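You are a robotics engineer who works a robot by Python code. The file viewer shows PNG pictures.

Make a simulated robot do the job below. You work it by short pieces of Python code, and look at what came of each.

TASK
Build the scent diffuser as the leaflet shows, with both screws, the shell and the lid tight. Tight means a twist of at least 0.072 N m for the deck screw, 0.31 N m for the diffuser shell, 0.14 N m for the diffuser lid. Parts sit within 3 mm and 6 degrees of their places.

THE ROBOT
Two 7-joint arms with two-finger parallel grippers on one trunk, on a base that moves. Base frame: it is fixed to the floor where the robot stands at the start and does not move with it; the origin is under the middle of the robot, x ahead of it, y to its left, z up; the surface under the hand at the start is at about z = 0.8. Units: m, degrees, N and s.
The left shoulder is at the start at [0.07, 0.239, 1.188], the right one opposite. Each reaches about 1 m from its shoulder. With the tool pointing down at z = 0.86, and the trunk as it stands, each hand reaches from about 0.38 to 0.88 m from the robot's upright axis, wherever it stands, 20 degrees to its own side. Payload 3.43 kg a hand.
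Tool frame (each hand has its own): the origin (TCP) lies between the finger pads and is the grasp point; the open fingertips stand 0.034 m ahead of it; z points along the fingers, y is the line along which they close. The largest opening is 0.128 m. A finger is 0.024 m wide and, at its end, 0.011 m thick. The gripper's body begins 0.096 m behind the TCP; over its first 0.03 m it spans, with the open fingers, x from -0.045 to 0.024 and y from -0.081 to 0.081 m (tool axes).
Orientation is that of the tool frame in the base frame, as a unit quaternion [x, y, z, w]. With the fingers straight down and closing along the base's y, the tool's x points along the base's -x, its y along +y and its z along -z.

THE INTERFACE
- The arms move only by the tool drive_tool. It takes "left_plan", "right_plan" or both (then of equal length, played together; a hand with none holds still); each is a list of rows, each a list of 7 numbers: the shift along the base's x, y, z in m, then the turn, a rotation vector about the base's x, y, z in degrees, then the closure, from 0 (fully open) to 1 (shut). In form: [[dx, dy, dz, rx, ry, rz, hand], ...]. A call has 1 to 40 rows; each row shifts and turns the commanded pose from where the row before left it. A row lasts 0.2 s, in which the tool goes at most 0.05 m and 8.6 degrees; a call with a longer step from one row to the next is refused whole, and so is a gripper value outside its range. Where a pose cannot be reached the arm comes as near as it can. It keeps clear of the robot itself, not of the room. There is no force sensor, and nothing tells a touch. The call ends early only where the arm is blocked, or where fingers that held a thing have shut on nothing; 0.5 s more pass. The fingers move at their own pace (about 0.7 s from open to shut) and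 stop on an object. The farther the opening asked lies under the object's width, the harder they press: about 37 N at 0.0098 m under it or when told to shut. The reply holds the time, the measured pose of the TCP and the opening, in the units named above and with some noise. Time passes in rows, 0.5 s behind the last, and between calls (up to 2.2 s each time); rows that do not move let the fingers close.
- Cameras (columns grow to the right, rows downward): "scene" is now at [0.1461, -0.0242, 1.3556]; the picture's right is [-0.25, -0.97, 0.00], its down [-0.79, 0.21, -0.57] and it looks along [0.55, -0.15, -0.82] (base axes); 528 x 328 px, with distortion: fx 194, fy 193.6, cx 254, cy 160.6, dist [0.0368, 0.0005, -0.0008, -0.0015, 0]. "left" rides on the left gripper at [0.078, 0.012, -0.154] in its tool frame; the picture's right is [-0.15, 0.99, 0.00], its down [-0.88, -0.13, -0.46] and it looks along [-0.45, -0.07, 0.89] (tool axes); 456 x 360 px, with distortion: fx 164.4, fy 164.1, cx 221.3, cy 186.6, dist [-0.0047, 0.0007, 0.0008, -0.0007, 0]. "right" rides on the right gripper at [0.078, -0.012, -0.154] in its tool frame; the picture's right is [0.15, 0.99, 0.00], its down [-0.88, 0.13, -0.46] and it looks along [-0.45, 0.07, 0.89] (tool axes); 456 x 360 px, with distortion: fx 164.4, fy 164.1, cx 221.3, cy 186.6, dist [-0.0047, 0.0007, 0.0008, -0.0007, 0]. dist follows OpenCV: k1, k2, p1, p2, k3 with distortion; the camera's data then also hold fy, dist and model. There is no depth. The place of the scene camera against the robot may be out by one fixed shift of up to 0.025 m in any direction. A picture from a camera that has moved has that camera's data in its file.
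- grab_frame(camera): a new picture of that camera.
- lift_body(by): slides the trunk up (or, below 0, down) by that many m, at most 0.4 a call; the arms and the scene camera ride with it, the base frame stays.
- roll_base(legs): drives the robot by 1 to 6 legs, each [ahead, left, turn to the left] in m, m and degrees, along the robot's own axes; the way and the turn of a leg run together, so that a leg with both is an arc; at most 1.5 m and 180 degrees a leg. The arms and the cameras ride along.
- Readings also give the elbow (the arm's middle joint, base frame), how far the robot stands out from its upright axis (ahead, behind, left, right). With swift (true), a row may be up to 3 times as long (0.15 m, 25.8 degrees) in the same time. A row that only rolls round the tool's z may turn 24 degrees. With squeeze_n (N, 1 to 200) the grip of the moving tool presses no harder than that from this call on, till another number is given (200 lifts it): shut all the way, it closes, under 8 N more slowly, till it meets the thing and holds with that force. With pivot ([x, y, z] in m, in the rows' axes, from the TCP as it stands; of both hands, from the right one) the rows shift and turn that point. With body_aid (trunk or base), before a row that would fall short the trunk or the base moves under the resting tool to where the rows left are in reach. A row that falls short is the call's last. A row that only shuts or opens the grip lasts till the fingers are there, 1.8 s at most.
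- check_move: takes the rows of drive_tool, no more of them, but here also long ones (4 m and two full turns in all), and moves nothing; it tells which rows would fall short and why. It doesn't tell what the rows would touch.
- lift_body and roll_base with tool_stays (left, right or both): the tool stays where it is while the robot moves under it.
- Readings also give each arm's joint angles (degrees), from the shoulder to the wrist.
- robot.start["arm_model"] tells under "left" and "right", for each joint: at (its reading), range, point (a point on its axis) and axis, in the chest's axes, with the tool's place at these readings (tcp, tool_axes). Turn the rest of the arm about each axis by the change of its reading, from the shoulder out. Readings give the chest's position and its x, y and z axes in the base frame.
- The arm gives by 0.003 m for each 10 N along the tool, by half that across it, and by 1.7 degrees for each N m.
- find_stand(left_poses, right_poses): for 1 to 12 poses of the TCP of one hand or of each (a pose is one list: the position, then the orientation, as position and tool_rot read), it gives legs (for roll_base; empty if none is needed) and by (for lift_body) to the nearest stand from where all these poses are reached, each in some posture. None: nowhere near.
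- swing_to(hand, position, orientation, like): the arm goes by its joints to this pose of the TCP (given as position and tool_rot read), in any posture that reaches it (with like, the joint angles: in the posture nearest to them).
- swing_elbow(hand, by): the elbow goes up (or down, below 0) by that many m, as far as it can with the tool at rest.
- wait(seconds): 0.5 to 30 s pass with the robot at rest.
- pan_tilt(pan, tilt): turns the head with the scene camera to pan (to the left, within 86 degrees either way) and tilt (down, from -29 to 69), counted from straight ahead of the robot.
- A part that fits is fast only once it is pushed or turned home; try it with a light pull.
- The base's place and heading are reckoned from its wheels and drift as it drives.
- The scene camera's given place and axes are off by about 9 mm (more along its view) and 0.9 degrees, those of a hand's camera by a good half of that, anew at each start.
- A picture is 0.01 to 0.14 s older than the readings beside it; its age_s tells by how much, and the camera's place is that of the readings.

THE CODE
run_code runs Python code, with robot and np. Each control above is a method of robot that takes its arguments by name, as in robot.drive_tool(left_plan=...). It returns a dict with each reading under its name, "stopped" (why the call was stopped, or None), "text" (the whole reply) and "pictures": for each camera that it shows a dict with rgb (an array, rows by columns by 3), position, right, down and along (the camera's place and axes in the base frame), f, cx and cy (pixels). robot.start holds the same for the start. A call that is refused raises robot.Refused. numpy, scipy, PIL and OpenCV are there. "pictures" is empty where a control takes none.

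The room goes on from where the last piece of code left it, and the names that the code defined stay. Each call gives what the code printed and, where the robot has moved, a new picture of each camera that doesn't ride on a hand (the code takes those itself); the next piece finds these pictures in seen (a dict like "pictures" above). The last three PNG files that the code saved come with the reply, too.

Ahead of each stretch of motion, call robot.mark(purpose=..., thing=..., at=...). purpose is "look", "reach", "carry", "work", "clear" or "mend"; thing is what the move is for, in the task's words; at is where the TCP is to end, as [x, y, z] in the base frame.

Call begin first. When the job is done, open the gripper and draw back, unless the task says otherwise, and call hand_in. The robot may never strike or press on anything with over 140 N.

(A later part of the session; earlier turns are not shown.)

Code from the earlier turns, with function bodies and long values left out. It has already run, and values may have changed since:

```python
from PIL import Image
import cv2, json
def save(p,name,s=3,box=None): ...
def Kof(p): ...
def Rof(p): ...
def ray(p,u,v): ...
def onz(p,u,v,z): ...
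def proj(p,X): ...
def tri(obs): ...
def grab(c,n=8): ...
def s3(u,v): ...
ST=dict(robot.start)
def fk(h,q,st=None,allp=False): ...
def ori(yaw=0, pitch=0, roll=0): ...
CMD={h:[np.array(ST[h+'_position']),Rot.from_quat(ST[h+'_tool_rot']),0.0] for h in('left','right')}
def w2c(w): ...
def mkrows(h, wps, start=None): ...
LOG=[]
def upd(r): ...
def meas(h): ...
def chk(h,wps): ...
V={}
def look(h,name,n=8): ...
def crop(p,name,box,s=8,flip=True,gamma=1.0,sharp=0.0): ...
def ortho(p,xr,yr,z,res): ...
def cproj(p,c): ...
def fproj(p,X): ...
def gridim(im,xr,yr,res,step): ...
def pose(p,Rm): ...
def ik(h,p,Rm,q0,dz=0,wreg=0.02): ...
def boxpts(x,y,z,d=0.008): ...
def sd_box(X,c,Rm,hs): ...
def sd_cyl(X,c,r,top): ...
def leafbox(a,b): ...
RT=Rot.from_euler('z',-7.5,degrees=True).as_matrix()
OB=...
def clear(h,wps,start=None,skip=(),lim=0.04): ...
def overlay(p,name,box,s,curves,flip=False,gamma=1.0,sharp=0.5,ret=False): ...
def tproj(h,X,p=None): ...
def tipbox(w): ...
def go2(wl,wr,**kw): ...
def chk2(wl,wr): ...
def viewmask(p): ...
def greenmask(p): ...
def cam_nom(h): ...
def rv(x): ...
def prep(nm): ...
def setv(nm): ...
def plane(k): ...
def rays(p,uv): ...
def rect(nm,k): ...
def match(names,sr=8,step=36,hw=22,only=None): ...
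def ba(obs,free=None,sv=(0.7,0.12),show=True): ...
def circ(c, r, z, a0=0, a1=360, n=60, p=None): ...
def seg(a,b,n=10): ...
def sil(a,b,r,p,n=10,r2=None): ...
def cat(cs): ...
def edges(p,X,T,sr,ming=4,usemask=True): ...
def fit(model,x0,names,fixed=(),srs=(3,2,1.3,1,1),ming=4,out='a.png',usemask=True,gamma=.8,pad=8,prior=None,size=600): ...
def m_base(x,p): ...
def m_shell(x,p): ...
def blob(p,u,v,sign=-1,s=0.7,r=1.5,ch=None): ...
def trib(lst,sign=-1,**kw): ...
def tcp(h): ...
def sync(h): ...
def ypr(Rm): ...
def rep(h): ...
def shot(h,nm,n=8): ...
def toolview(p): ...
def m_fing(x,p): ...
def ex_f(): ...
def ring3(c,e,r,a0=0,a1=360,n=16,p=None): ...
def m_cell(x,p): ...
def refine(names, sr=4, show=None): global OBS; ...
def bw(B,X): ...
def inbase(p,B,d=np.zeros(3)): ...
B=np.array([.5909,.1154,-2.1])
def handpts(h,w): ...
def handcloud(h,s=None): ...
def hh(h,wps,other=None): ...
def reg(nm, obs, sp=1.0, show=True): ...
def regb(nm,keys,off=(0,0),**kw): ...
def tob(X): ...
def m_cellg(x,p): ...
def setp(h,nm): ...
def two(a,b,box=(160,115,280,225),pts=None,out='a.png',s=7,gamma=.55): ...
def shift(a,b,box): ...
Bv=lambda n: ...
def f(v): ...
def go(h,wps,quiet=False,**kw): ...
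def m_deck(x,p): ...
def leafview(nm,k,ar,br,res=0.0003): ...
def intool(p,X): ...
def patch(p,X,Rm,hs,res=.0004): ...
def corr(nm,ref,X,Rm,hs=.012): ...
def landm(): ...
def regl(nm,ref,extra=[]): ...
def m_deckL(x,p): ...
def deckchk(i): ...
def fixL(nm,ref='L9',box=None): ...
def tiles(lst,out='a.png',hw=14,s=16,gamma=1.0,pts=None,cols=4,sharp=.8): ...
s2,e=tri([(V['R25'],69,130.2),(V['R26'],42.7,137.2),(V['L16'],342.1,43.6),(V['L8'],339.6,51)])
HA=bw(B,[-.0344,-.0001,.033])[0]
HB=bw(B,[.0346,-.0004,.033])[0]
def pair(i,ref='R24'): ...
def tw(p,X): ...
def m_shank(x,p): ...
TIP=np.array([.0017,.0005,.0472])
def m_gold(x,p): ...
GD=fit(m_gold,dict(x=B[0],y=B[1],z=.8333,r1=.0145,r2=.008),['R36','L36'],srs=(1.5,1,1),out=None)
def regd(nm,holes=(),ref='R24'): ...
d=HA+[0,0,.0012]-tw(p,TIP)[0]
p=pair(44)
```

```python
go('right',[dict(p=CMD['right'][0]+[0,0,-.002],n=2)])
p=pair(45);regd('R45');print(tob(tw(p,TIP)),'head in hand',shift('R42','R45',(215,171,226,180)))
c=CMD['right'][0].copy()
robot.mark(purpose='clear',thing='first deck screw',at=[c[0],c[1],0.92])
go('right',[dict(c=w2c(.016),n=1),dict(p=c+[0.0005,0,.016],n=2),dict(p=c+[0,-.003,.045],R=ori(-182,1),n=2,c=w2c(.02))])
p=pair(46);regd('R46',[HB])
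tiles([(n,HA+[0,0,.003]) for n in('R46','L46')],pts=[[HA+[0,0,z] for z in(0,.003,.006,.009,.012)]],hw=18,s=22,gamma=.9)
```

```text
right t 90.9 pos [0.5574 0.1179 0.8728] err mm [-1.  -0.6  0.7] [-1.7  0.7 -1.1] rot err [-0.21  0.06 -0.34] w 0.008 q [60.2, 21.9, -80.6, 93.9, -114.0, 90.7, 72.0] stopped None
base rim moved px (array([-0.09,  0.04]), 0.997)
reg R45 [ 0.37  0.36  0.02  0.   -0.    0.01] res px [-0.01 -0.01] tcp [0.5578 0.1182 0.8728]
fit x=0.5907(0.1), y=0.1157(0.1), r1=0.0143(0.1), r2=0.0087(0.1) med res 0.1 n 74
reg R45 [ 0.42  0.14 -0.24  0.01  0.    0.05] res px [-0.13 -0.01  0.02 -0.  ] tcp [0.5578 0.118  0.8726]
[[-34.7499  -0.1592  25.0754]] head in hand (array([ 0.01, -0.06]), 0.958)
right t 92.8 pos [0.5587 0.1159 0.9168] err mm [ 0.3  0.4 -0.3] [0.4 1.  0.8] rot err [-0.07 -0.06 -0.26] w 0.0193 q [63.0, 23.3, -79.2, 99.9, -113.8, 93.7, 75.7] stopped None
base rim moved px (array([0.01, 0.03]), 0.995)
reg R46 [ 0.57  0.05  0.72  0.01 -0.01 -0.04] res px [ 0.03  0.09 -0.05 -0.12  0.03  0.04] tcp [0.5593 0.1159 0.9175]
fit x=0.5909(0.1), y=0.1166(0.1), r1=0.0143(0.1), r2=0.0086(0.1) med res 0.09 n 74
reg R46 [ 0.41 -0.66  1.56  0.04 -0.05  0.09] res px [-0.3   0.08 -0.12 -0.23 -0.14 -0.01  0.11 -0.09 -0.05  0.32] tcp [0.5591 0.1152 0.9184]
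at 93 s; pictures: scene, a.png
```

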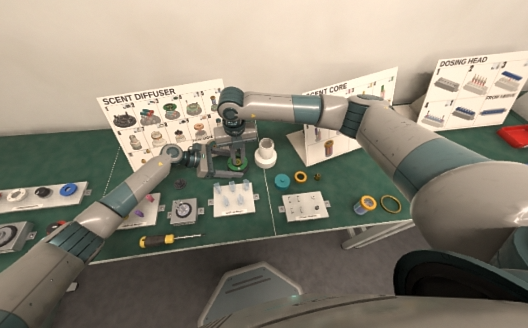

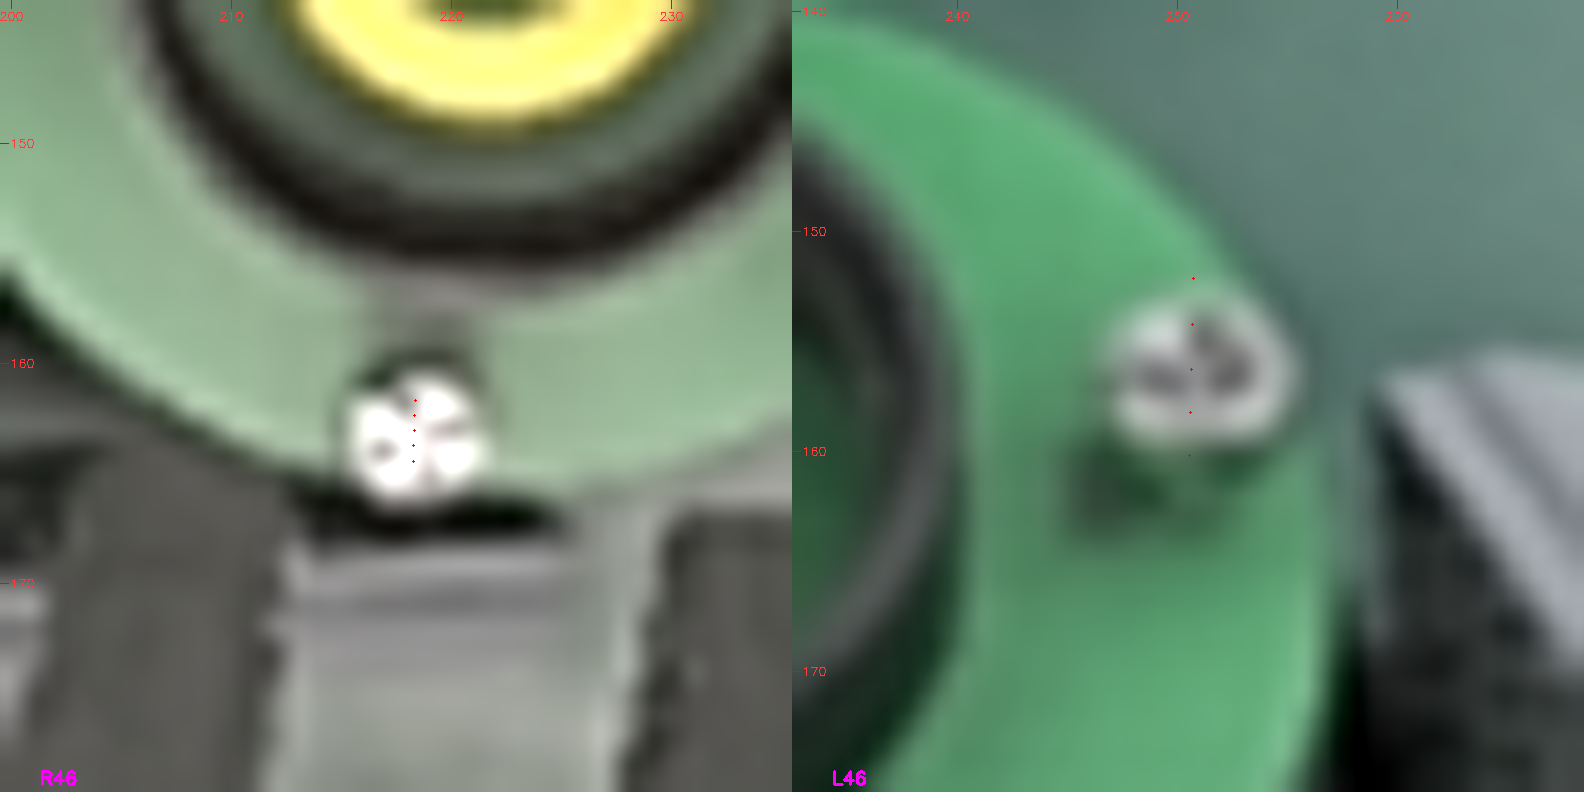

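```python
sync('right')
S2=np.array([.3346,-.1237])
wr=[dict(p=[.55,.105,.955],R=ori(-182),n=1),dict(p=[0.51,0.06,0.97],n=2,c=w2c(.02)),dict(p=[0.355,-0.105,0.92],n=6),dict(p=[*(S2-[.001,.001]),0.874],n=3)]
clear('right',wr)
robot.mark(purpose='reach',thing='second deck screw',at=[*S2,0.8565])
go('right',wr)
shot('right','R47');shot('left','L47');fixL('L47')
tiles([('R47',s2-[0,0,.004]),('L47',s2-[0,0,.004]),('L47',HA),('L47',HB)],pts=[s2,HB]);print(V['R47']['tcp'])
```

```text
right 12 rows; near: {'tray': (0.005, 'finger', 11), 'table': (0.04, 'finger', 11)}
right t 96.3 pos [ 0.3332 -0.1241  0.8749] err mm [-0.4  0.6  0.9] [-1.   0.   0.7] rot err [ 0.11 -0.12  0.31] w 0.0193 q [44.5, 65.7, -82.7, 138.4, -128.4, 81.2, 76.1] stopped None
base rim moved px (array([ 0.07, -0.01]), 0.98)
[ 0.3332 -0.1241  0.8749]
at 96 s; pictures: scene, a.png
```

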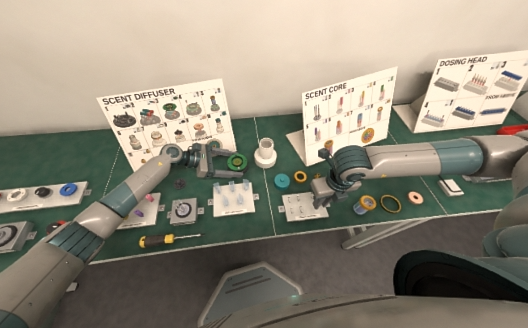

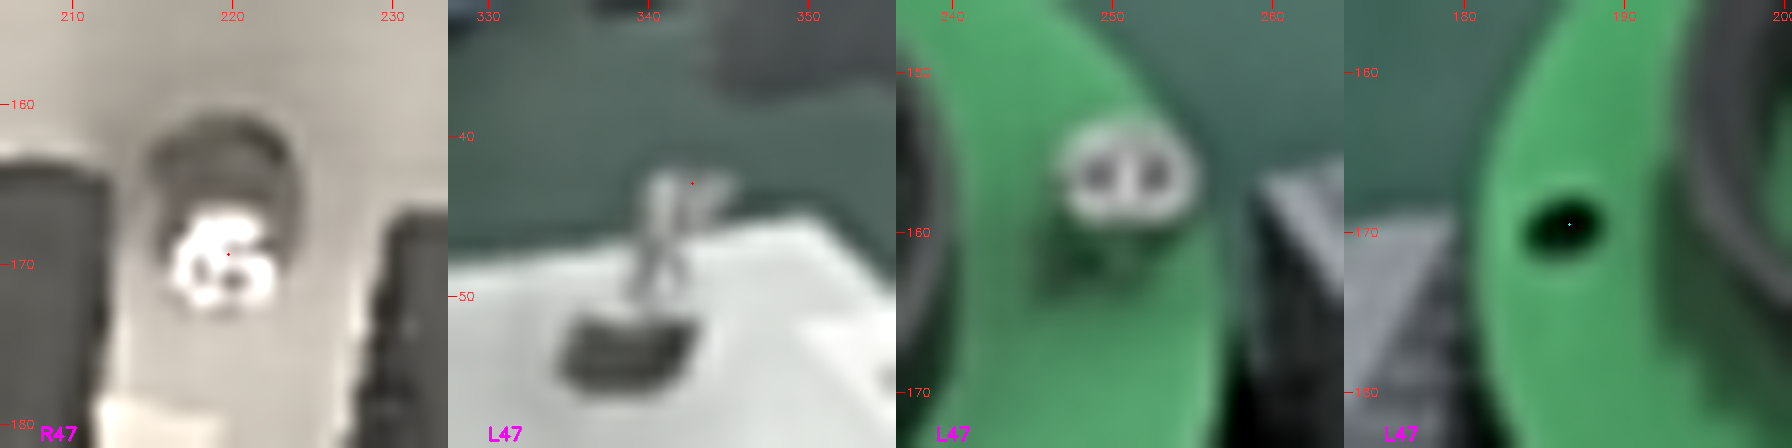

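```python
h2=onz(V['R47'],219.4,169.8,.8278);print(h2)
sync('right');g=h2+[.0008,0,0]
go('right',[dict(p=[g[0],g[1],.866],R=ori(-182),n=2),dict(p=[g[0],g[1],.8565],n=2)])
go('right',[dict(c=1,n=1)],squeeze_n=15);assert .0065<ST['right_width']<.0095
p0=CMD['right'][0]
wr=[dict(p=p0+[0,0,.015],n=2),dict(p=p0+[0.015,0.015,.055],n=2),dict(p=[0.56,0.085,0.985],n=7),dict(p=[*HB[:2],0.955],n=3)]
clear('right',wr+[dict(p=[*HB[:2],0.875])]);hh('right',wr+[dict(p=[*HB[:2],0.875])])
robot.mark(purpose='carry',thing='second deck screw',at=[*HB[:2],0.874])
go('right',wr)
p=pair(48)
ax=tw(p,[[0,0,z] for z in np.arange(.029,.0495,.002)])
tiles([(n,ax[5]) for n in('R48','L48')],pts=[ax],hw=25,gamma=.8);print(tob(p['tcp']))
```

```text
[ 0.3339 -0.1232  0.8278]
right t 97.4 pos [ 0.3354 -0.1249  0.8567] err mm [ 0.7 -1.7  0.2] [ 2.1 -0.1 -0.9] rot err [-0.31  0.05 -0.29] w 0.0193 q [43.0, 64.4, -83.2, 135.9, -130.1, 80.4, 76.1] stopped None
right t 98.8 pos [ 0.3355 -0.1239  0.8558] err mm [ 0.8 -0.7 -0.7] [ 2.   0.1 -0.5] rot err [-0.03  0.27 -0.21] w 0.0083 q [43.0, 64.5, -83.1, 135.9, -129.9, 80.1, 75.9] stopped None
right 16 rows; near: {'tray': (-0.009, 'finger', 0), 'table': (0.026, 'finger', 0)}
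hand-hand [0.27  0.274 0.274 0.267 0.23  0.196 0.165 0.14  0.125 0.115 0.104 0.089
 0.074 0.06  0.034 0.001]
right t 102.7 pos [0.6261 0.1141 0.9553] err mm [ 0.7 -0.5  0.3] [ 1.3  0.2 -2. ] rot err [-0.16  0.26 -0.17] w 0.0083 q [67.9, 20.4, -76.7, 89.0, -111.0, 94.7, 67.5] stopped None
base rim moved px (array([-0.  ,  0.01]), 0.991)
reg R48 [ 0.66 -0.33  0.08 -0.01 -0.01 -0.02] res px [ 0.02  0.02 -0.06 -0.06  0.07  0.02] tcp [0.6268 0.1138 0.9554]
[ 35.9412  -1.185  155.0669]
at 103 s; pictures: scene, a.png
```

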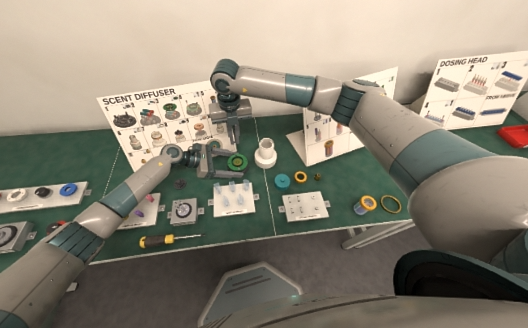

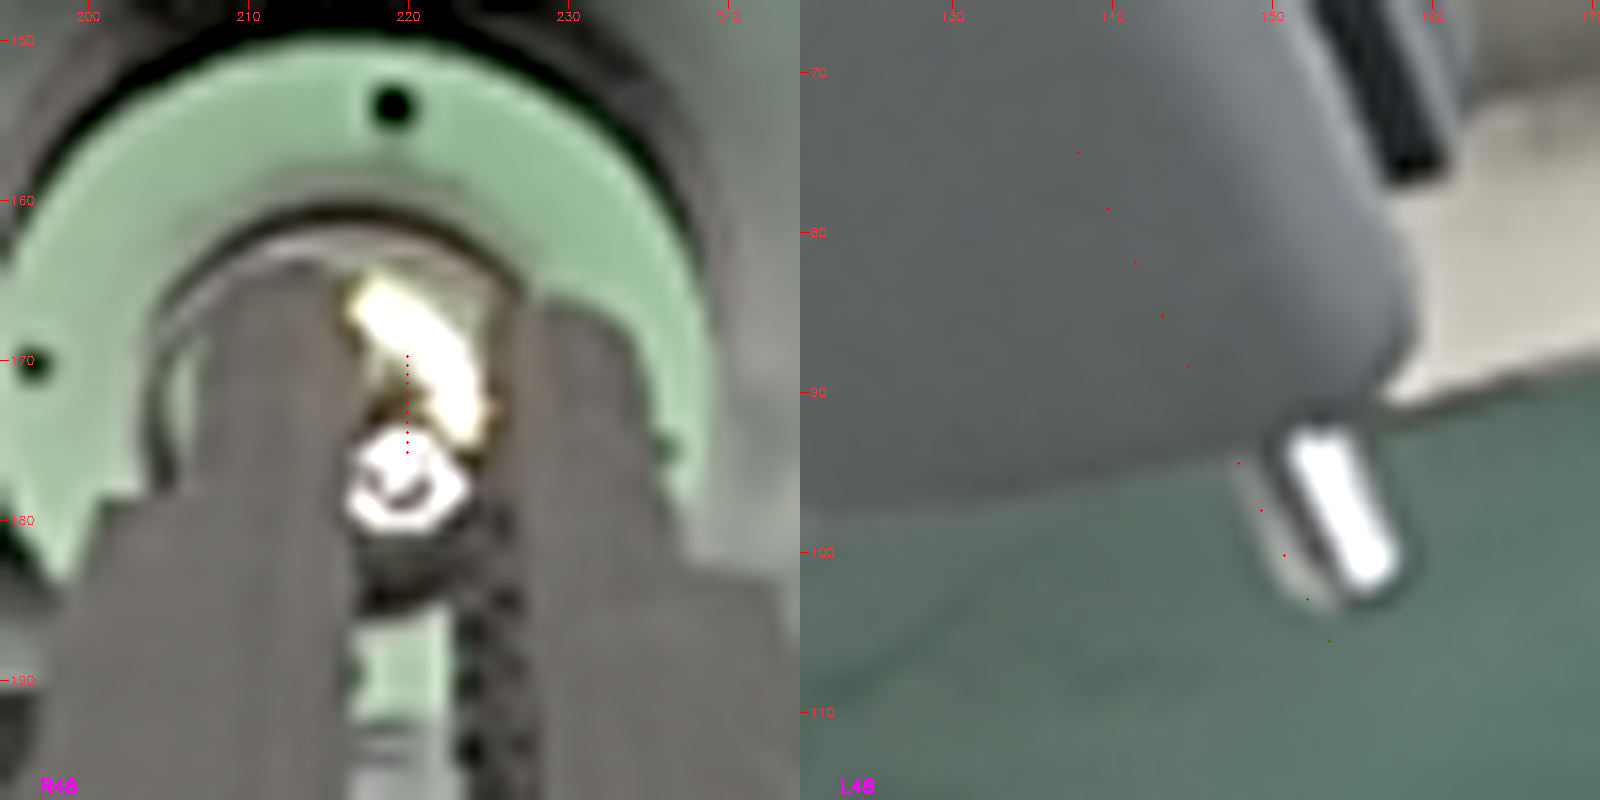

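```python
def ontool(p,q,u,v,y=0):
    o,d=ray(q,u,v);o=intool(p,o)[0];d=d@p['Rt'];return o+d*(y-o[1])/d[1]
TIP=ontool(p,V['L48'],154.4,101.5,.0002);print(TIP,ontool(p,V['L48'],151.1,93.8,.0002),intool(p,onz(p,219.9,177.3,p['tcp'][2]-.029)))
HB=trib([('R48',219,154.1),('L47',186.2,169.9)],s=1);print(tob(HB));HB=onz(V['L47'],*blob(V['L47'],186.2,169.9,s=1),.8334);print(tob(HB))
GD=fit(m_gold,GD,['L47'],fixed=('z',),srs=(1.5,1,1),out=None);print(tob([GD['x'],GD['y'],GD['z']]))
Rs=ori(-182,0);sync('right');setp('right','R48')
tg=HB+[0,0,.003]-Rs.apply(TIP)
go('right',[dict(p=tg+[0,0,.012],R=Rs,n=3),dict(p=tg,n=3)])
p=pair(49)
ax=tw(p,[TIP]);tiles([(n,HB+[0,0,.003]) for n in('R49','L49')],pts=[ax,HB],hw=25,gamma=.8);print(tob(ax),tob(HB))
```

```text
[-0.0019  0.0002  0.0464] [-0.0022  0.0002  0.0411] [[-0.002   0.0002  0.029 ]]
[0.6258 0.1147 0.8332] [0.05 0.05]
[34.9175 -0.2902 32.8715]
[34.803  -0.1352 33.1   ]
fit x=0.5913(0.1), y=0.1165(0.1), r1=0.0142(0.1), r2=0.0086(0.1) med res 0.08 n 67
[ 0.4236  0.186  33.0594]
right t 104.3 pos [0.6267 0.1152 0.882 ] err mm [-0.8  0.1 -0.8] [-0.3  1.7 -1. ] rot err [ 0.28 -0.09 -0.3 ] w 0.0083 q [62.9, 19.4, -79.3, 84.2, -115.7, 88.1, 64.9] stopped None
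base rim moved px (array([-0.03,  0.02]), 0.993)
reg R49 [ 0.53  0.07  0.25  0.01 -0.   -0.02] res px [-0.02  0.01 -0.11 -0.09  0.13  0.06] tcp [0.6273 0.1152 0.8823]
[[34.5801  0.3095 35.5776]] [34.803  -0.1352 33.1   ]
at 104 s; pictures: scene, a.png
```

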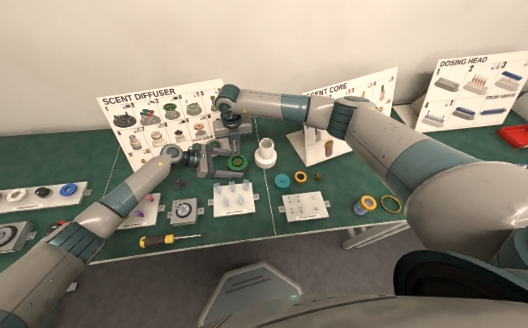

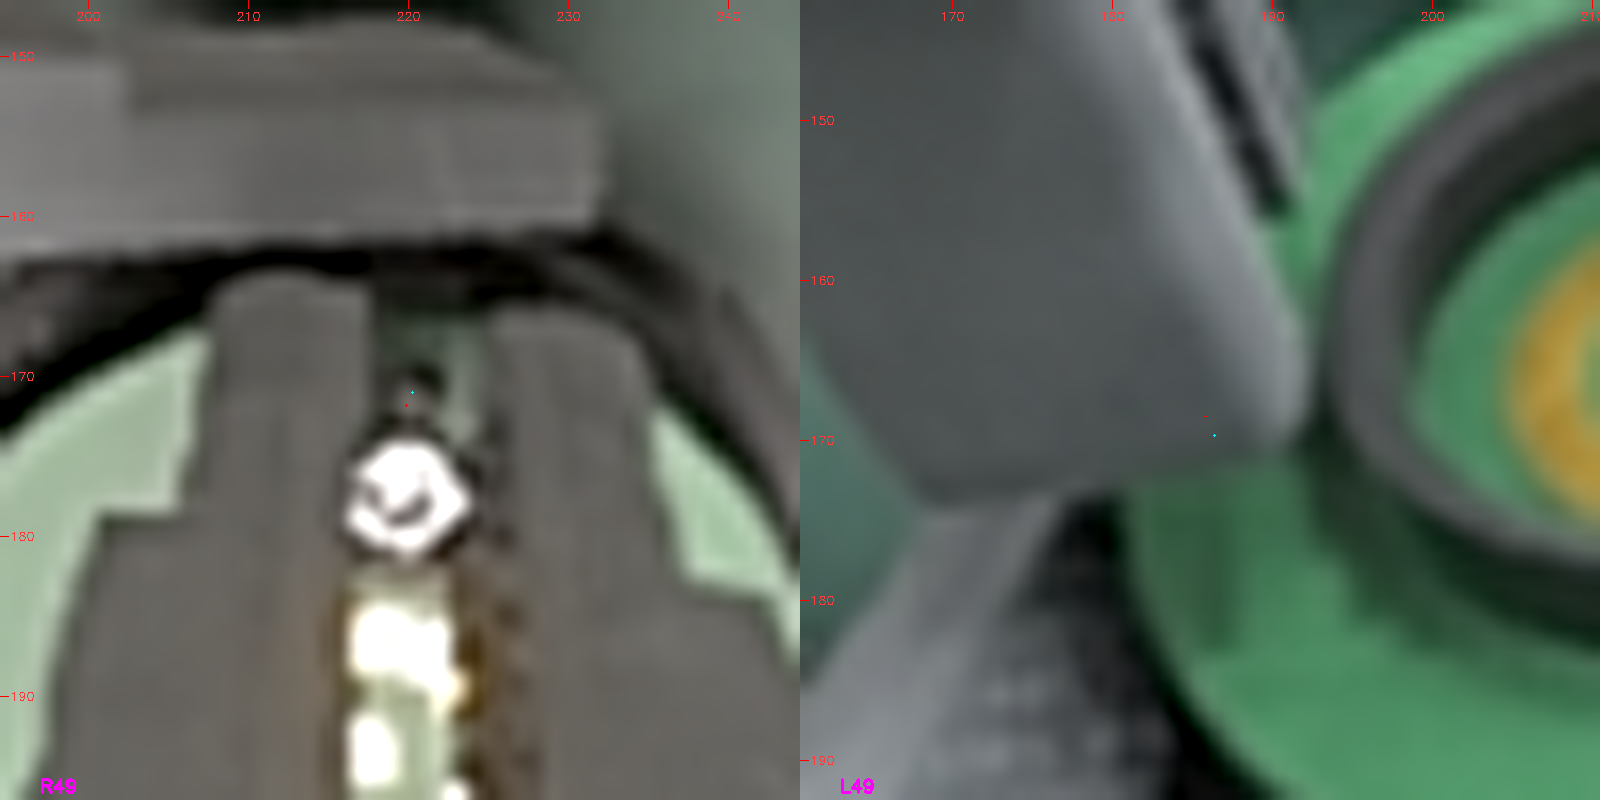

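```python
setp('right','R49');c=CMD['right'][0]+[.0001,-.0004,0]
go('right',[dict(p=c+[0,0,-.001],n=1),dict(p=c+[0,0,-.0052],n=4)])
p=pair(50);print(tob(tw(p,TIP)),'head in hand',shift('R49','R50',(215,173,226,181)),'deck',shift('L49','L50',(200,150,245,200)))
tiles([(n,HB+[0,0,.003]) for n in('R50','L50')],pts=[tw(p,TIP),HB],hw=25,gamma=.8)
```

```text
right t 105.5 pos [0.6271 0.115  0.877 ] err mm [-0.3  0.2 -0.1] [-1.4  0.4 -0.7] rot err [ 0.15 -0.19 -0.3 ] w 0.0083 q [62.6, 19.4, -79.4, 84.0, -116.0, 87.7, 64.8] stopped None
base rim moved px (array([-0.01, -0.02]), 0.993)
reg R50 [-0.6  -0.63  0.44 -0.    0.01 -0.03] res px [ 0.01  0.1  -0.08 -0.04  0.1  -0.01] tcp [0.6265 0.1144 0.8775]
[[33.9242 -0.6611 30.7508]] head in hand (array([ 0.02, -0.  ]), 0.988) deck (array([ 0.23, -0.05]), 0.998)
at 106 s; pictures: scene, a.png
```

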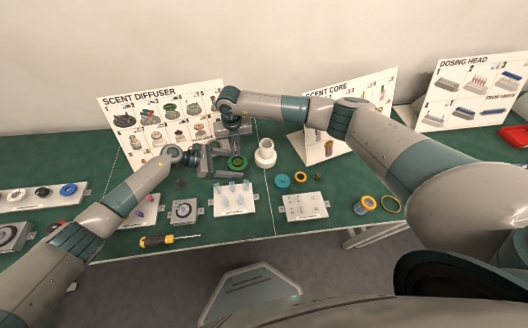

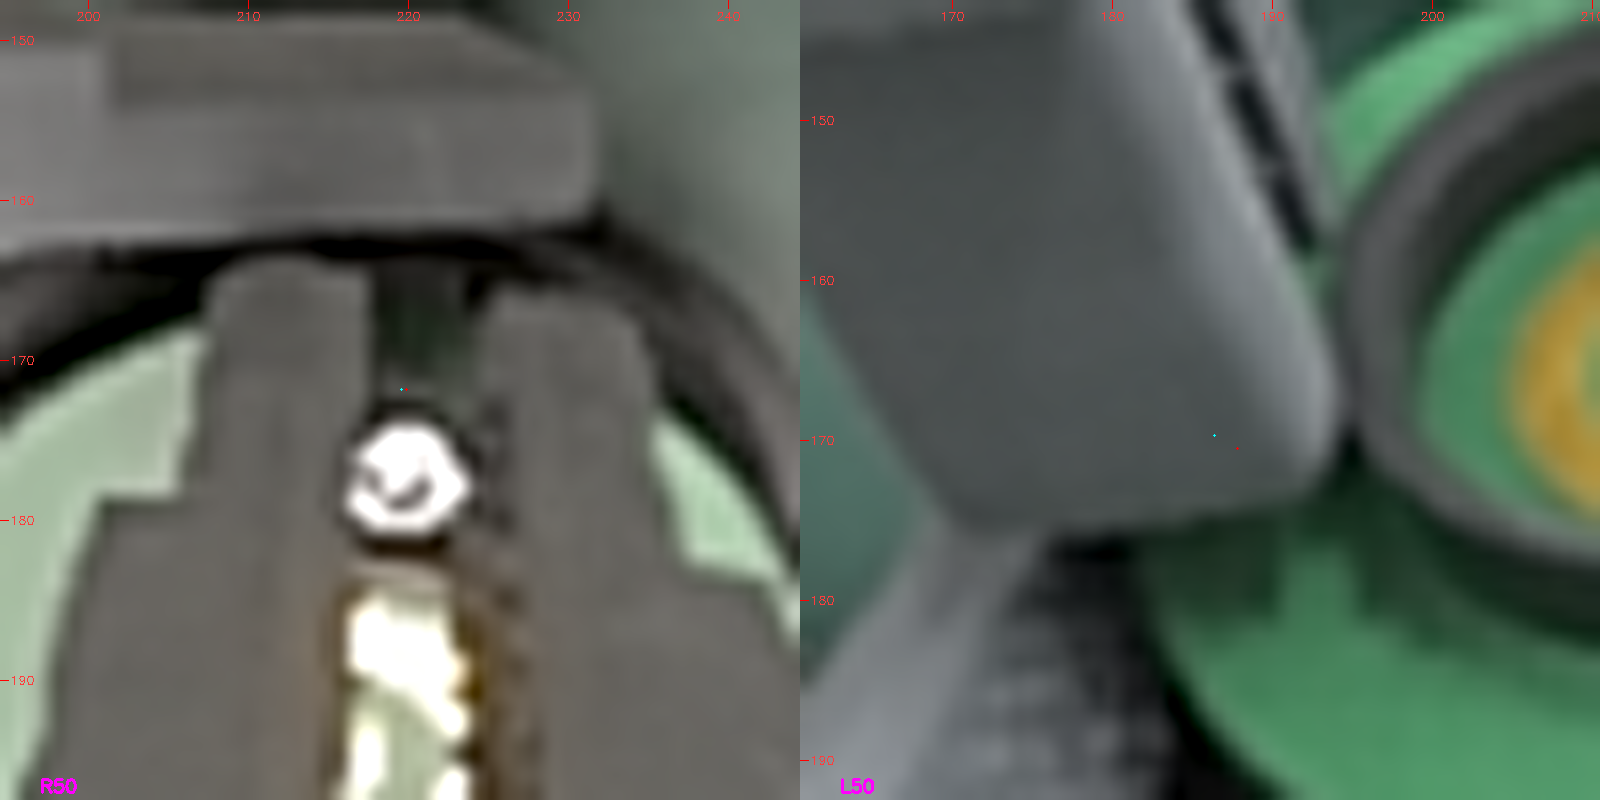

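```python
setp('right','R50');c=CMD['right'][0]+[.0006,.0005,0]
go('right',[dict(p=c,n=1),dict(p=c+[0,0,-.0035],n=3)])
p=pair(51);t=tob(tw(p,TIP))[0];print(t,'head in hand',shift('R49','R51',(215,173,226,181)),'deck',shift('L49','L51',(200,150,245,200)))
assert t[2]<28.5
c=CMD['right'][0].copy()
robot.mark(purpose='clear',thing='second deck screw',at=[c[0],c[1],0.92])
go('right',[dict(c=w2c(.016),n=1),dict(p=c+[0,0,.016],n=2),dict(p=c+[-.02,-.005,.05],n=2,c=w2c(.04))])
p=pair(52)
tiles([(n,H+[0,0,.003]) for H in(HA,HB) for n in('R52','L52')],pts=[[H+[0,0,z] for z in(0,.003,.006,.009) for H in(HA,HB)]],hw=12,s=19,gamma=.9)
```

```text
right t 106.6 pos [0.6268 0.1141 0.8742] err mm [-0.3 -0.8  0.3] [-0.8 -0.  -1.2] rot err [ 0.09 -0.12 -0.26] w 0.0083 q [62.4, 19.3, -79.5, 83.5, -116.2, 87.4, 64.5] stopped None
base rim moved px (array([-0.01, -0.01]), 0.993)
reg R51 [ 0.51 -0.1  -0.   -0.    0.01 -0.03] res px [-0.03  0.08 -0.01 -0.02  0.04 -0.07] tcp [0.6273 0.114  0.8742]
[34.7131 -1.0846 27.5064] head in hand (array([0.01, 0.  ]), 0.984) deck (array([ 0.27, -0.07]), 0.998)
right t 108.4 pos [0.6066 0.1081 0.9227] err mm [-0.5 -1.8 -1.2] [ 1.   0.2 -0.6] rot err [ 0.09 -0.27  0.09] w 0.0403 q [64.8, 22.0, -78.0, 92.2, -113.7, 92.4, 69.0] stopped None
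base rim moved px (array([-0.05, -0.02]), 0.984)
reg R52 [ 0.77  1.01  0.83  0.02 -0.02 -0.01] res px [ 0.04  0.07 -0.12 -0.08  0.04  0.01] tcp [0.6073 0.1092 0.9236]
at 108 s; pictures: scene, a.png
```

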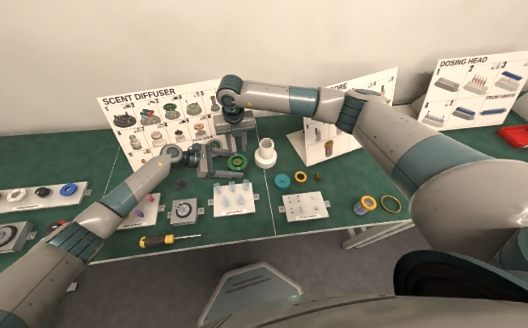

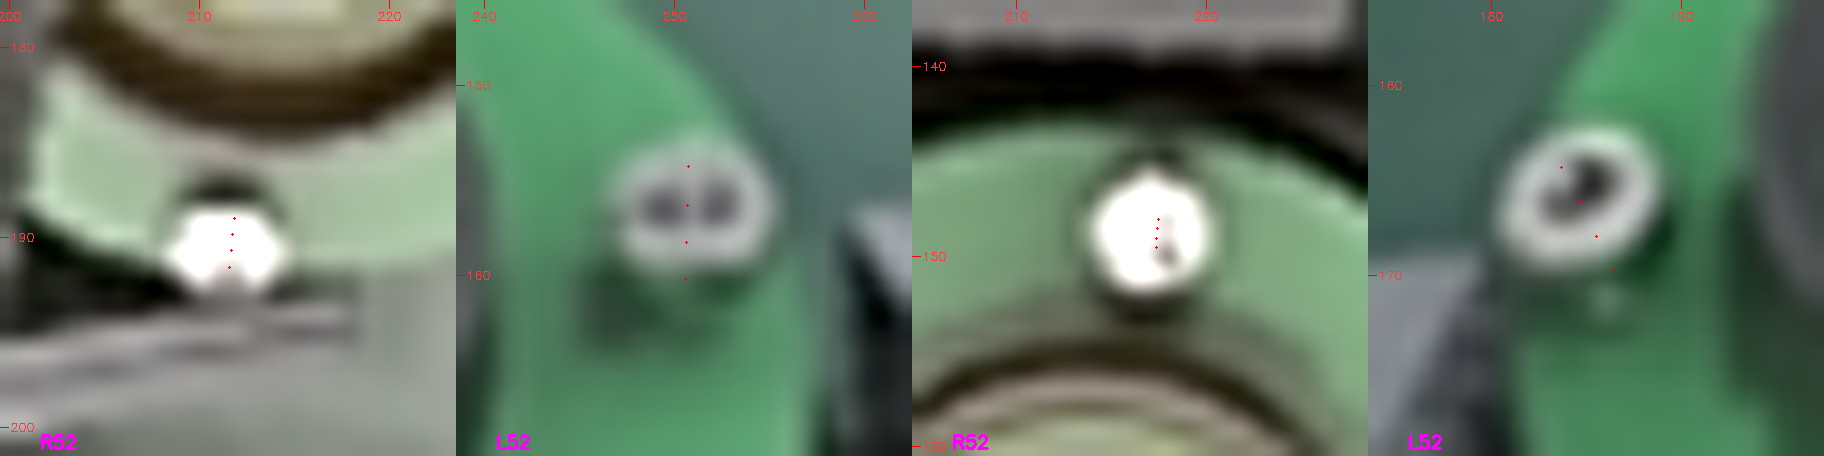

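```python
T0,e=tri([(V['L3'],306.1,75.3),(V['L4'],400.7,198.8),(V['R2'],378.5,77),(V['L0'],246.7,65.8)]);print(T0,np.round(e,4))
T1,e=tri([(V['L3'],339.5,177),(V['L0'],346.5,62.3),(V['S2'],125.2,236)]);print(T1,np.round(e,4))
def m_sd(x,p):
    t=np.array([x['x'],x['y'],x['z']]);a=np.radians(x['a']);b=np.radians(x['at']);e=np.array([np.cos(a)*np.cos(b),np.sin(a)*np.cos(b),np.sin(b)])
    return sil(t+e*.02,t+e*.085,x['r'],p,14)+sil(t+e*.108,t+e*.118,x['r1'],p,6)+sil(t+e*.15,t+e*.195,x['r2'],p,14,x['r3'])
d=T1-T0
SD=fit(m_sd,dict(zip('xyz',T0),a=np.degrees(np.arctan2(d[1],d[0])),at=0,r=.003,r1=.015,r2=.017,r3=.018),['L3','L0','R2','S2','S0'],fixed=('y',),pad=14)
a=np.radians(SD['a']);b=np.radians(SD['at']);SE=np.array([np.cos(a)*np.cos(b),np.sin(a)*np.cos(b),np.sin(b)]);ST0=np.array([SD[k] for k in'xyz'])
def axview(p,t,e,s0,s1,hw,res=.00015):
    d=p['position']-t;d=d-e*(d@e);d/=np.linalg.norm(d);s=np.cross(e,d);Bb,A=np.meshgrid(np.arange(-hw,hw,res),np.arange(s0,s1,res),indexing='ij')
    uv=fproj(p,t+A.reshape(-1,1)*e+Bb.reshape(-1,1)*s).reshape(*A.shape,2).astype(np.float32);im=np.clip(cv2.remap(p['flt'],uv[...,0],uv[...,1],cv2.INTER_CUBIC),0,255).astype(np.uint8)
    for k in np.arange(np.ceil(s0*100),s1*100): x=int((k/100-s0)/res);cv2.line(im,(x,0),(x,12),(255,0,0));cv2.putText(im,str(int(k*10)),(x-10,25),0,.45,(255,80,80))
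    for k in(-.015,0,.015): im[int((k+hw)/res),::6]=(255,0,0)
    return im
Image.fromarray(np.vstack([axview(V[n],ST0,SE,-.01,.23,.028) for n in('L3','L0','S2')])).save('b.png')
```

```text
[0.347  0.2815 0.8064] [0.001  0.0003 0.0007 0.0001]
[0.3749 0.4853 0.8213] [0.0041 0.0026 0.0017]
fit x=0.3436(0.2), z=0.8002(0.5), a=81.1917(0.1), at=5.2411(0.3), r=-0.0000(0.1), r1=0.0132(0.2), r2=0.0163(0.2), r3=0.0171(0.2) med res 0.18 n 275
at 108 s; pictures: a.png, b.png
```

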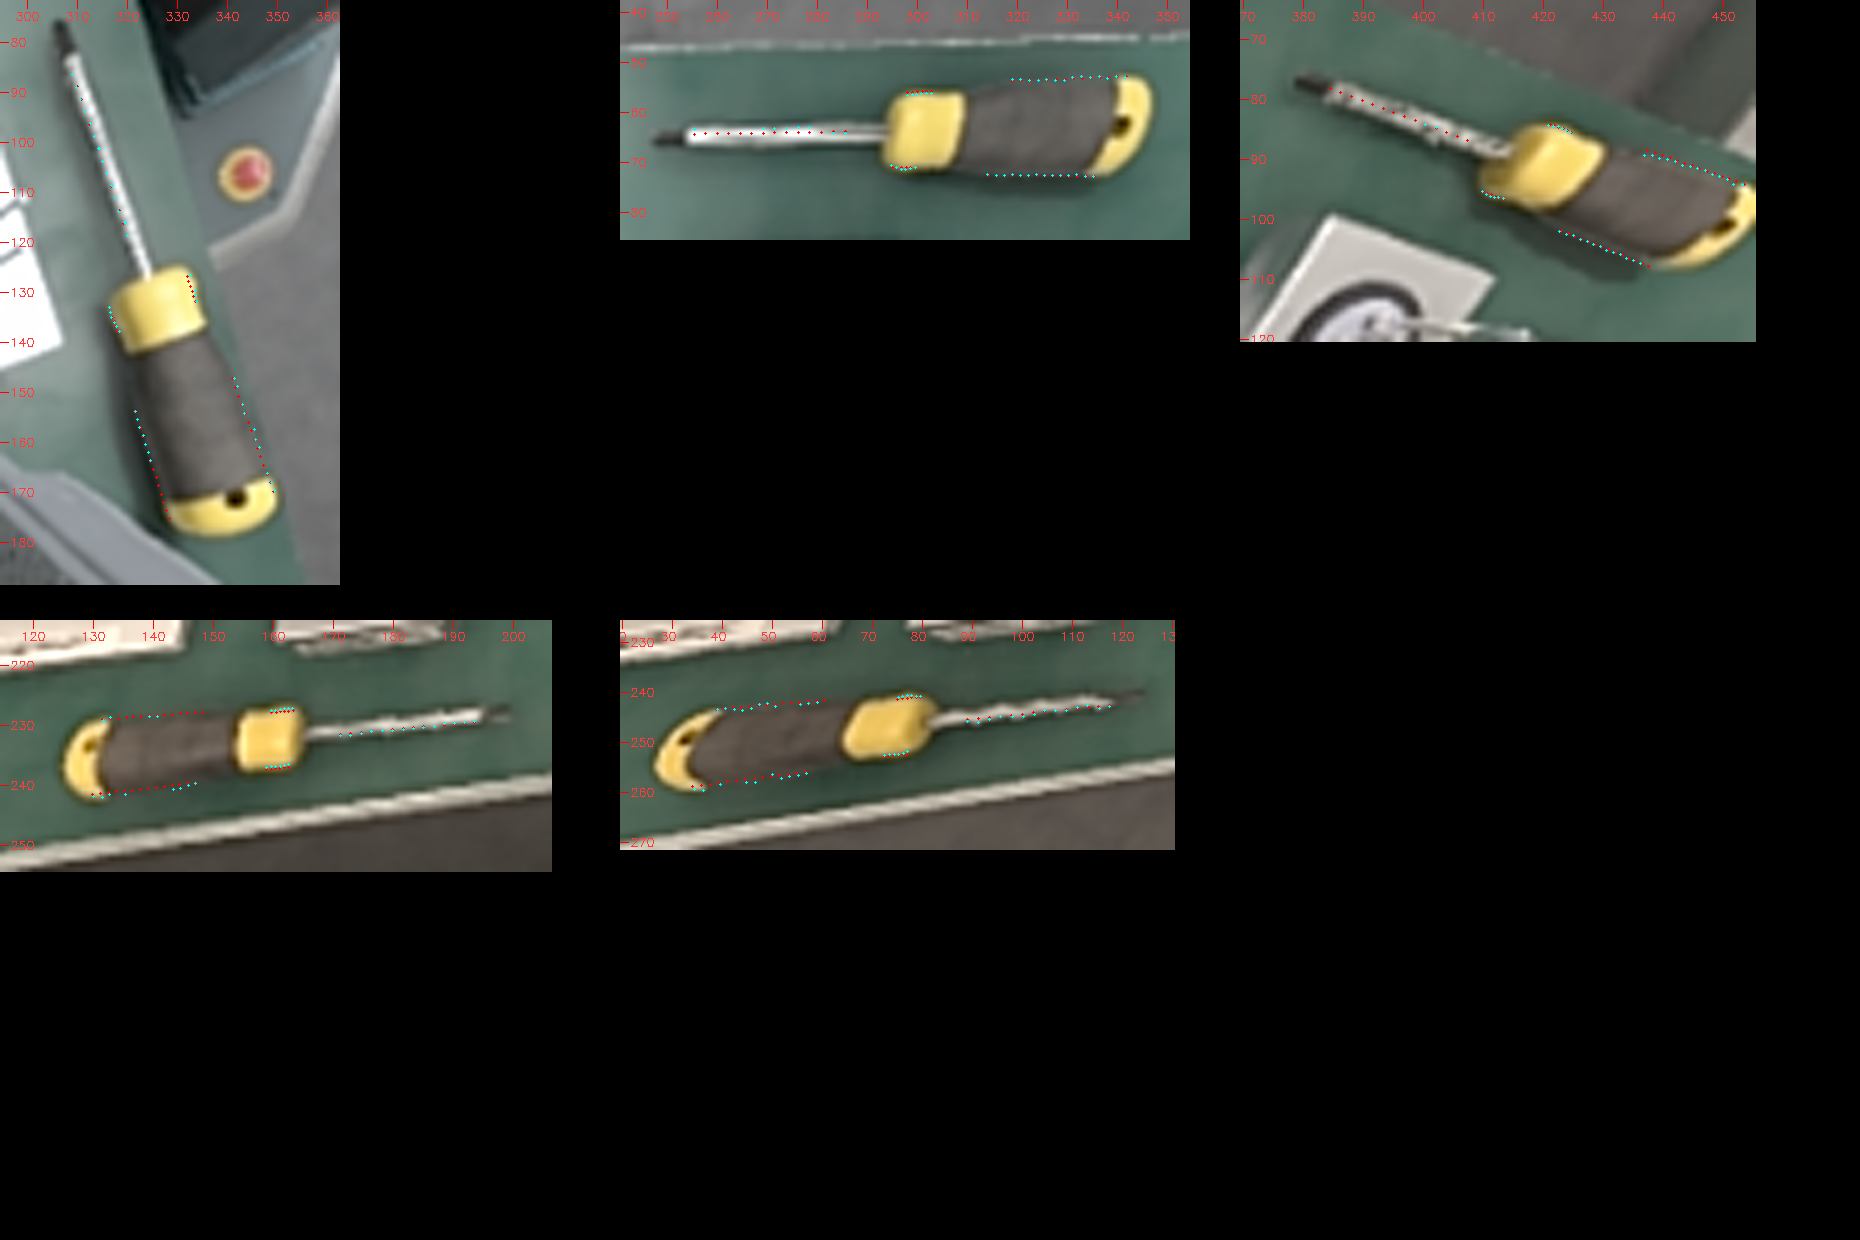

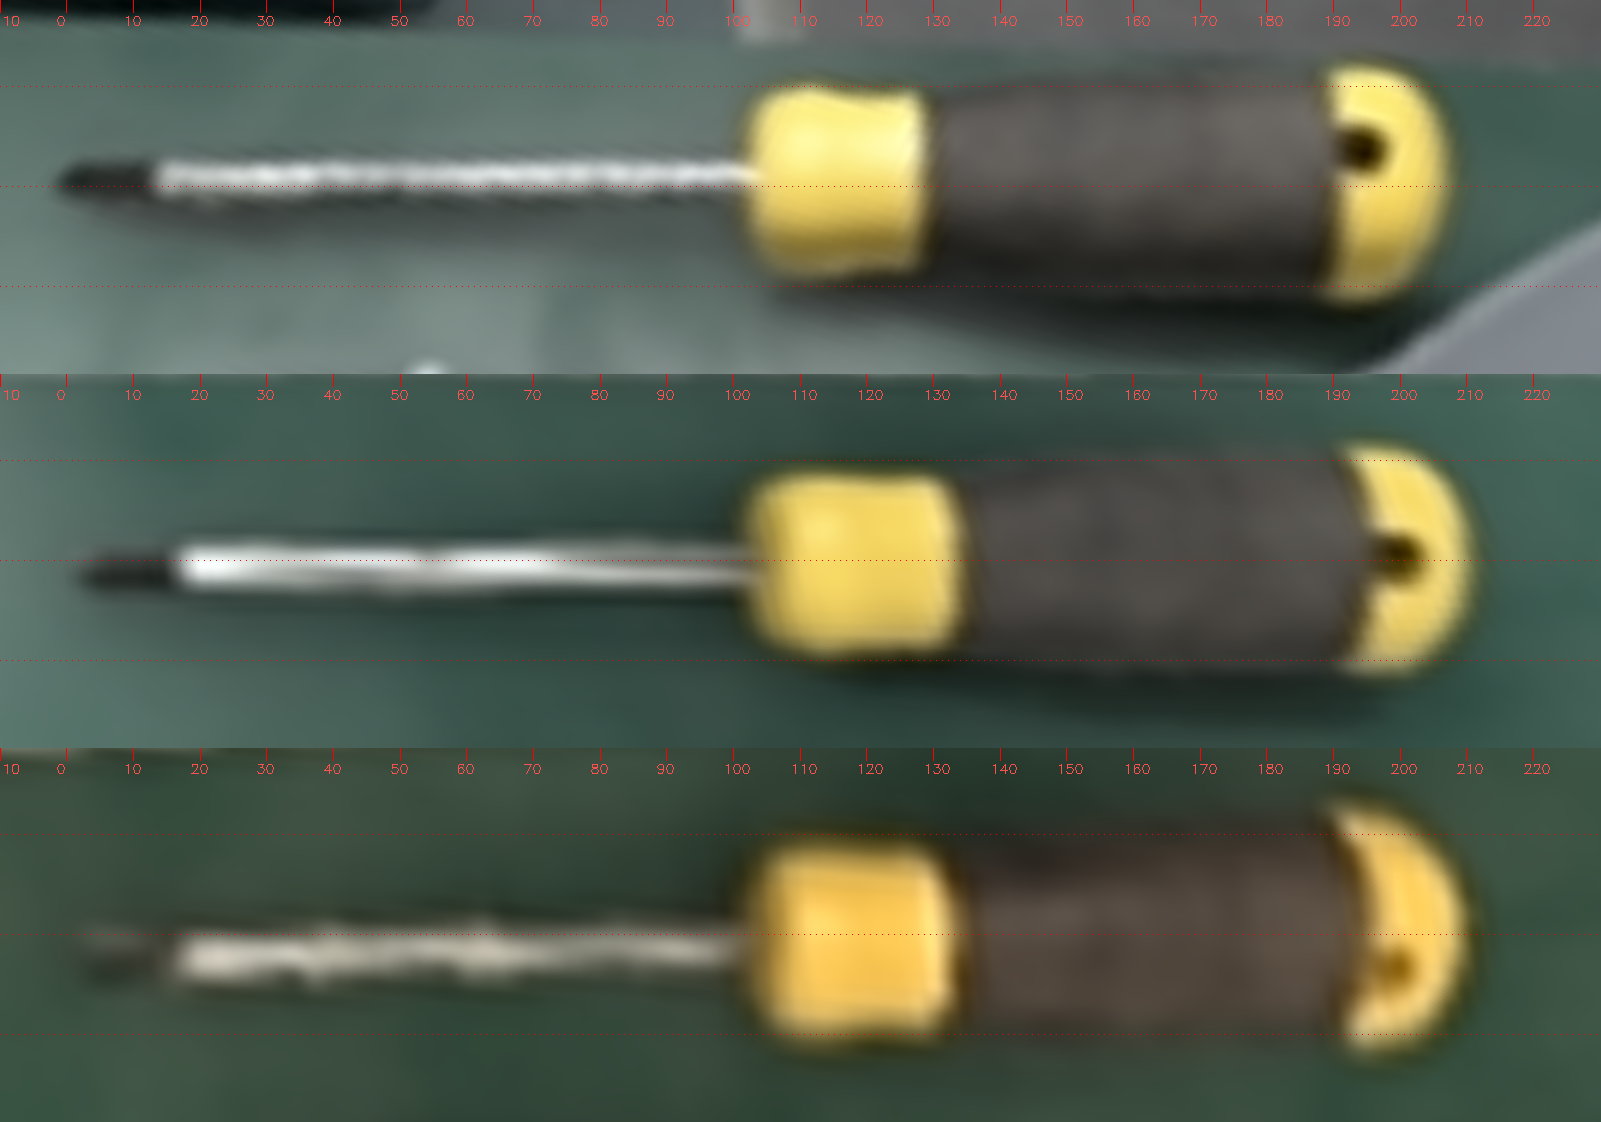

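```python
for a,b in(((307,140.7),(899,263)),((293.3,96.5),(786,263)),((264.5,157),(880,383))): print(tri([(V['L3'],*a),(V['L0'],*s3(*b))]))
def m_sd(x,p):
    t=np.array([x['x'],x['y'],x['z']]);a=np.radians(x['a']);b=np.radians(x['at']);e=np.array([np.cos(a)*np.cos(b),np.sin(a)*np.cos(b),np.sin(b)])
    return sil(t+e*.110,t+e*.124,x['r1'],p,10)+sil(t+e*.15,t+e*.192,x['r2'],p,14,x['r3'])
SD=fit(m_sd,dict(zip('xyz',T0),a=81.8,at=3,r1=.0135,r2=.0163,r3=.017),['L3','L0','R2','S2','S0'],fixed='xyz',out=None)
a=np.radians(SD['a']);b=np.radians(SD['at']);SE=np.array([np.cos(a)*np.cos(b),np.sin(a)*np.cos(b),np.sin(b)])
G=T0+SE*.117;RG=ori(SD['a'],3);PG=G-RG.apply([0,0,.023]);print(G,PG)
OB['asm']=('c',B[:2].copy(),.0465,.843)
sync('left');sync('right');h0=CMD['left'][0]
wl=[dict(p=h0+[0,.02,.045],c=w2c(.102),n=3),dict(p=[.57,.22,.95],R=ori(87,-40),n=3,c=w2c(.08)),dict(p=[.42,.37,.985],R=ori(83,-3),n=6,c=w2c(.04)),dict(p=PG+[0.005,0,.085],R=RG,n=3),dict(p=PG+[0,0,.045],n=2)]
CMD['left'][2]=w2c(.102);clear('left',wl+[dict(p=PG)]);chk('left',wl+[dict(p=PG)])
RHL=ori(268,45);PHL=np.array([.54,.30,1.05]);RHR=ori(-92,-45)
AX=PHL+RHL.apply([0,0,.023]);PHR=AX-RHL.apply([.057,0,0]);print(PHR)
wr=[dict(p=[.60,.10,.99],n=2),dict(p=PHR-RHR.apply([0,0,.16]),R=RHR,n=15,c=w2c(.055))]
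clear('right',wr);chk('right',wr+[dict(p=PHR)]);hh('right',wr)
print(ik('left',PHL,RHL,np.array([60,40,-70,110,-90,60,130.])))
```

```text
(array([0.4062, 0.3884, 0.8304]), [np.float64(0.00027417114553637145), np.float64(0.00027417114553636424)])
(array([0.3936, 0.3072, 0.8284]), [np.float64(0.00010883015610464191), np.float64(0.00010883015610473359)])
(array([0.4879, 0.3771, 0.8337]), [np.float64(0.0007355275915879934), np.float64(0.0007355275915879097)])
fit a=82.4942(0.0), at=2.8326(0.1), r1=0.0130(0.1), r2=0.0163(0.2), r3=0.0175(0.2) med res 0.11 n 214
[0.3622 0.3974 0.8122] [0.3621 0.3962 0.8352]
left 19 rows; near: {'leafL': (0.01, 'finger', 0), 'sleeves': (0.025, 'body', 0), 'sltray': (0.022, 'finger', 0), 'asm': (0.003, 'finger', 0), 'table': (0.001, 'finger', 18), 'frame': (0.011, 'finger', 13), 'wicks': (0.038, 'finger', 18), 'fix': (-0.001, 'finger', 18)}
19 every row is in reach
[0.538  0.2435 1.074 ]
right 17 rows; near: {}
21 every row is in reach
hand-hand [0.073 0.08  0.08  0.076 0.075 0.077 0.083 0.089 0.096 0.104 0.114 0.125
 0.137 0.147 0.155 0.162 0.171]
(array([ 60.,  50., -66., 111., -80.,  61., 139.]), np.float64(0.0), array([0.33, 0.73, 1.19]))
at 108 s; pictures: scene
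```

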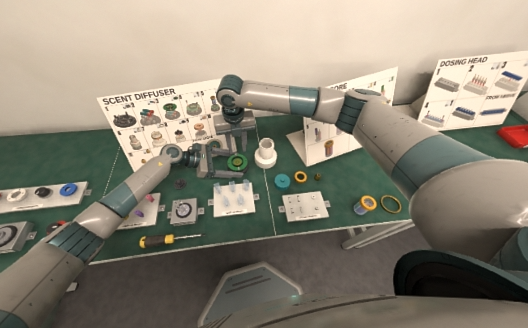

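```python
OB['fix']=('b',[.441,.342,.8],RT,np.array([.042,.042,.032]));OB['frame']=('c',[.441,.342],.02,.91)
PG=PG+[0,0,.0012]
def go2(wl,wr,**kw):
    rl,el=mkrows('left',wl);rr,er=mkrows('right',wr)
    while len(rl)<len(rr): rl.append([0]*6+[el[2]])
    while len(rr)<len(rl): rr.append([0]*6+[er[2]])
    t=robot.check_move(left_plan=rl,right_plan=rr)['text']
    if 'every row' not in t: raise RuntimeError(t)
    r=robot.drive_tool(left_plan=rl,right_plan=rr,**kw);upd(r)
    CMD['left']=el;CMD['right']=er;LOG.append(('both',(el,er),{k:v for k,v in r.items() if k!='pictures'}));rep('left');rep('right')
    if r['stopped'] or 'out of reach' in r['text']: raise RuntimeError(r['text'])
    return r
robot.mark(purpose='clear',thing='diffuser base',at=list(map(float,h0+[0,.02,.045])))
go2([dict(n=2),dict(p=h0+[0,.02,.045],n=3)],[dict(p=[.60,.10,.99],n=2),dict(p=[.588,.106,1.03],R=ori(-164,-5,-5),n=3)])
shot('left','L53');shot('right','R53')
wl=[dict(p=[.57,.22,.95],R=ori(87,-40),n=3,c=w2c(.08)),dict(p=[.42,.37,.985],R=ori(83,-3),n=6,c=w2c(.04)),dict(p=PG+[0.005,0,.085],R=RG,n=3),dict(p=PG+[0,0,.045],n=2)]
wr=[dict(p=PHR-RHR.apply([0,0,.16]),R=RHR,n=14,c=w2c(.055))]
robot.mark(purpose='reach',thing='screwdriver',at=list(map(float,PG)))
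go2(wl,wr)
p=shot('left','L54');shot('right','R54')
x=fit(m_sd,SD,['L54'],fixed=('y','z','at'),usemask=False,out='b.png',pad=30);save(p,'a.png',3,(0,0,456,260));print(p['tcp'])
```

```text
left t 110.1 pos [0.592  0.1584 0.8738] err mm [-1.5 -1.7  0.7] [-1.2 -1.7 -0.6] rot err [ 0.11  0.04 -0.43] w 0.1022 q [39.3, 24.9, -57.0, 81.2, -81.1, 53.8, -68.6] stopped None
right t 110.1 pos [0.5885 0.1078 1.0292] err mm [ 0.5  1.8 -0.8] [ 0.4  2.7 -0.3] rot err [-0.07  0.28 -0.01] w 0.0403 q [70.9, 27.2, -73.1, 104.7, -106.2, 94.7, 57.0] stopped None
left t 113.4 pos [0.3608 0.3966 0.8806] err mm [-1.3  0.3 -0.8] [-1.8 -1.1 -3.2] rot err [ 0.03  0.24 -0.3 ] w 0.0416 q [49.8, 47.9, -85.3, 135.8, -127.4, 94.1, -11.6] stopped None
right t 113.4 pos [0.5356 0.1309 1.1876] err mm [1.5 0.5 0.4] [1.  1.3 0.2] rot err [-0.21  0.12 -0.13] w 0.0552 q [68.6, 40.4, -55.8, 117.9, -83.6, 71.6, -16.0] stopped None
fit x=0.3450(0.9), a=82.1078(0.3), r1=0.0134(0.2), r2=0.0170(0.3), r3=0.0169(0.5) med res 0.13 n 49
[0.3608 0.3966 0.8806]
at 113 s; pictures: scene, b.png, a.png
```

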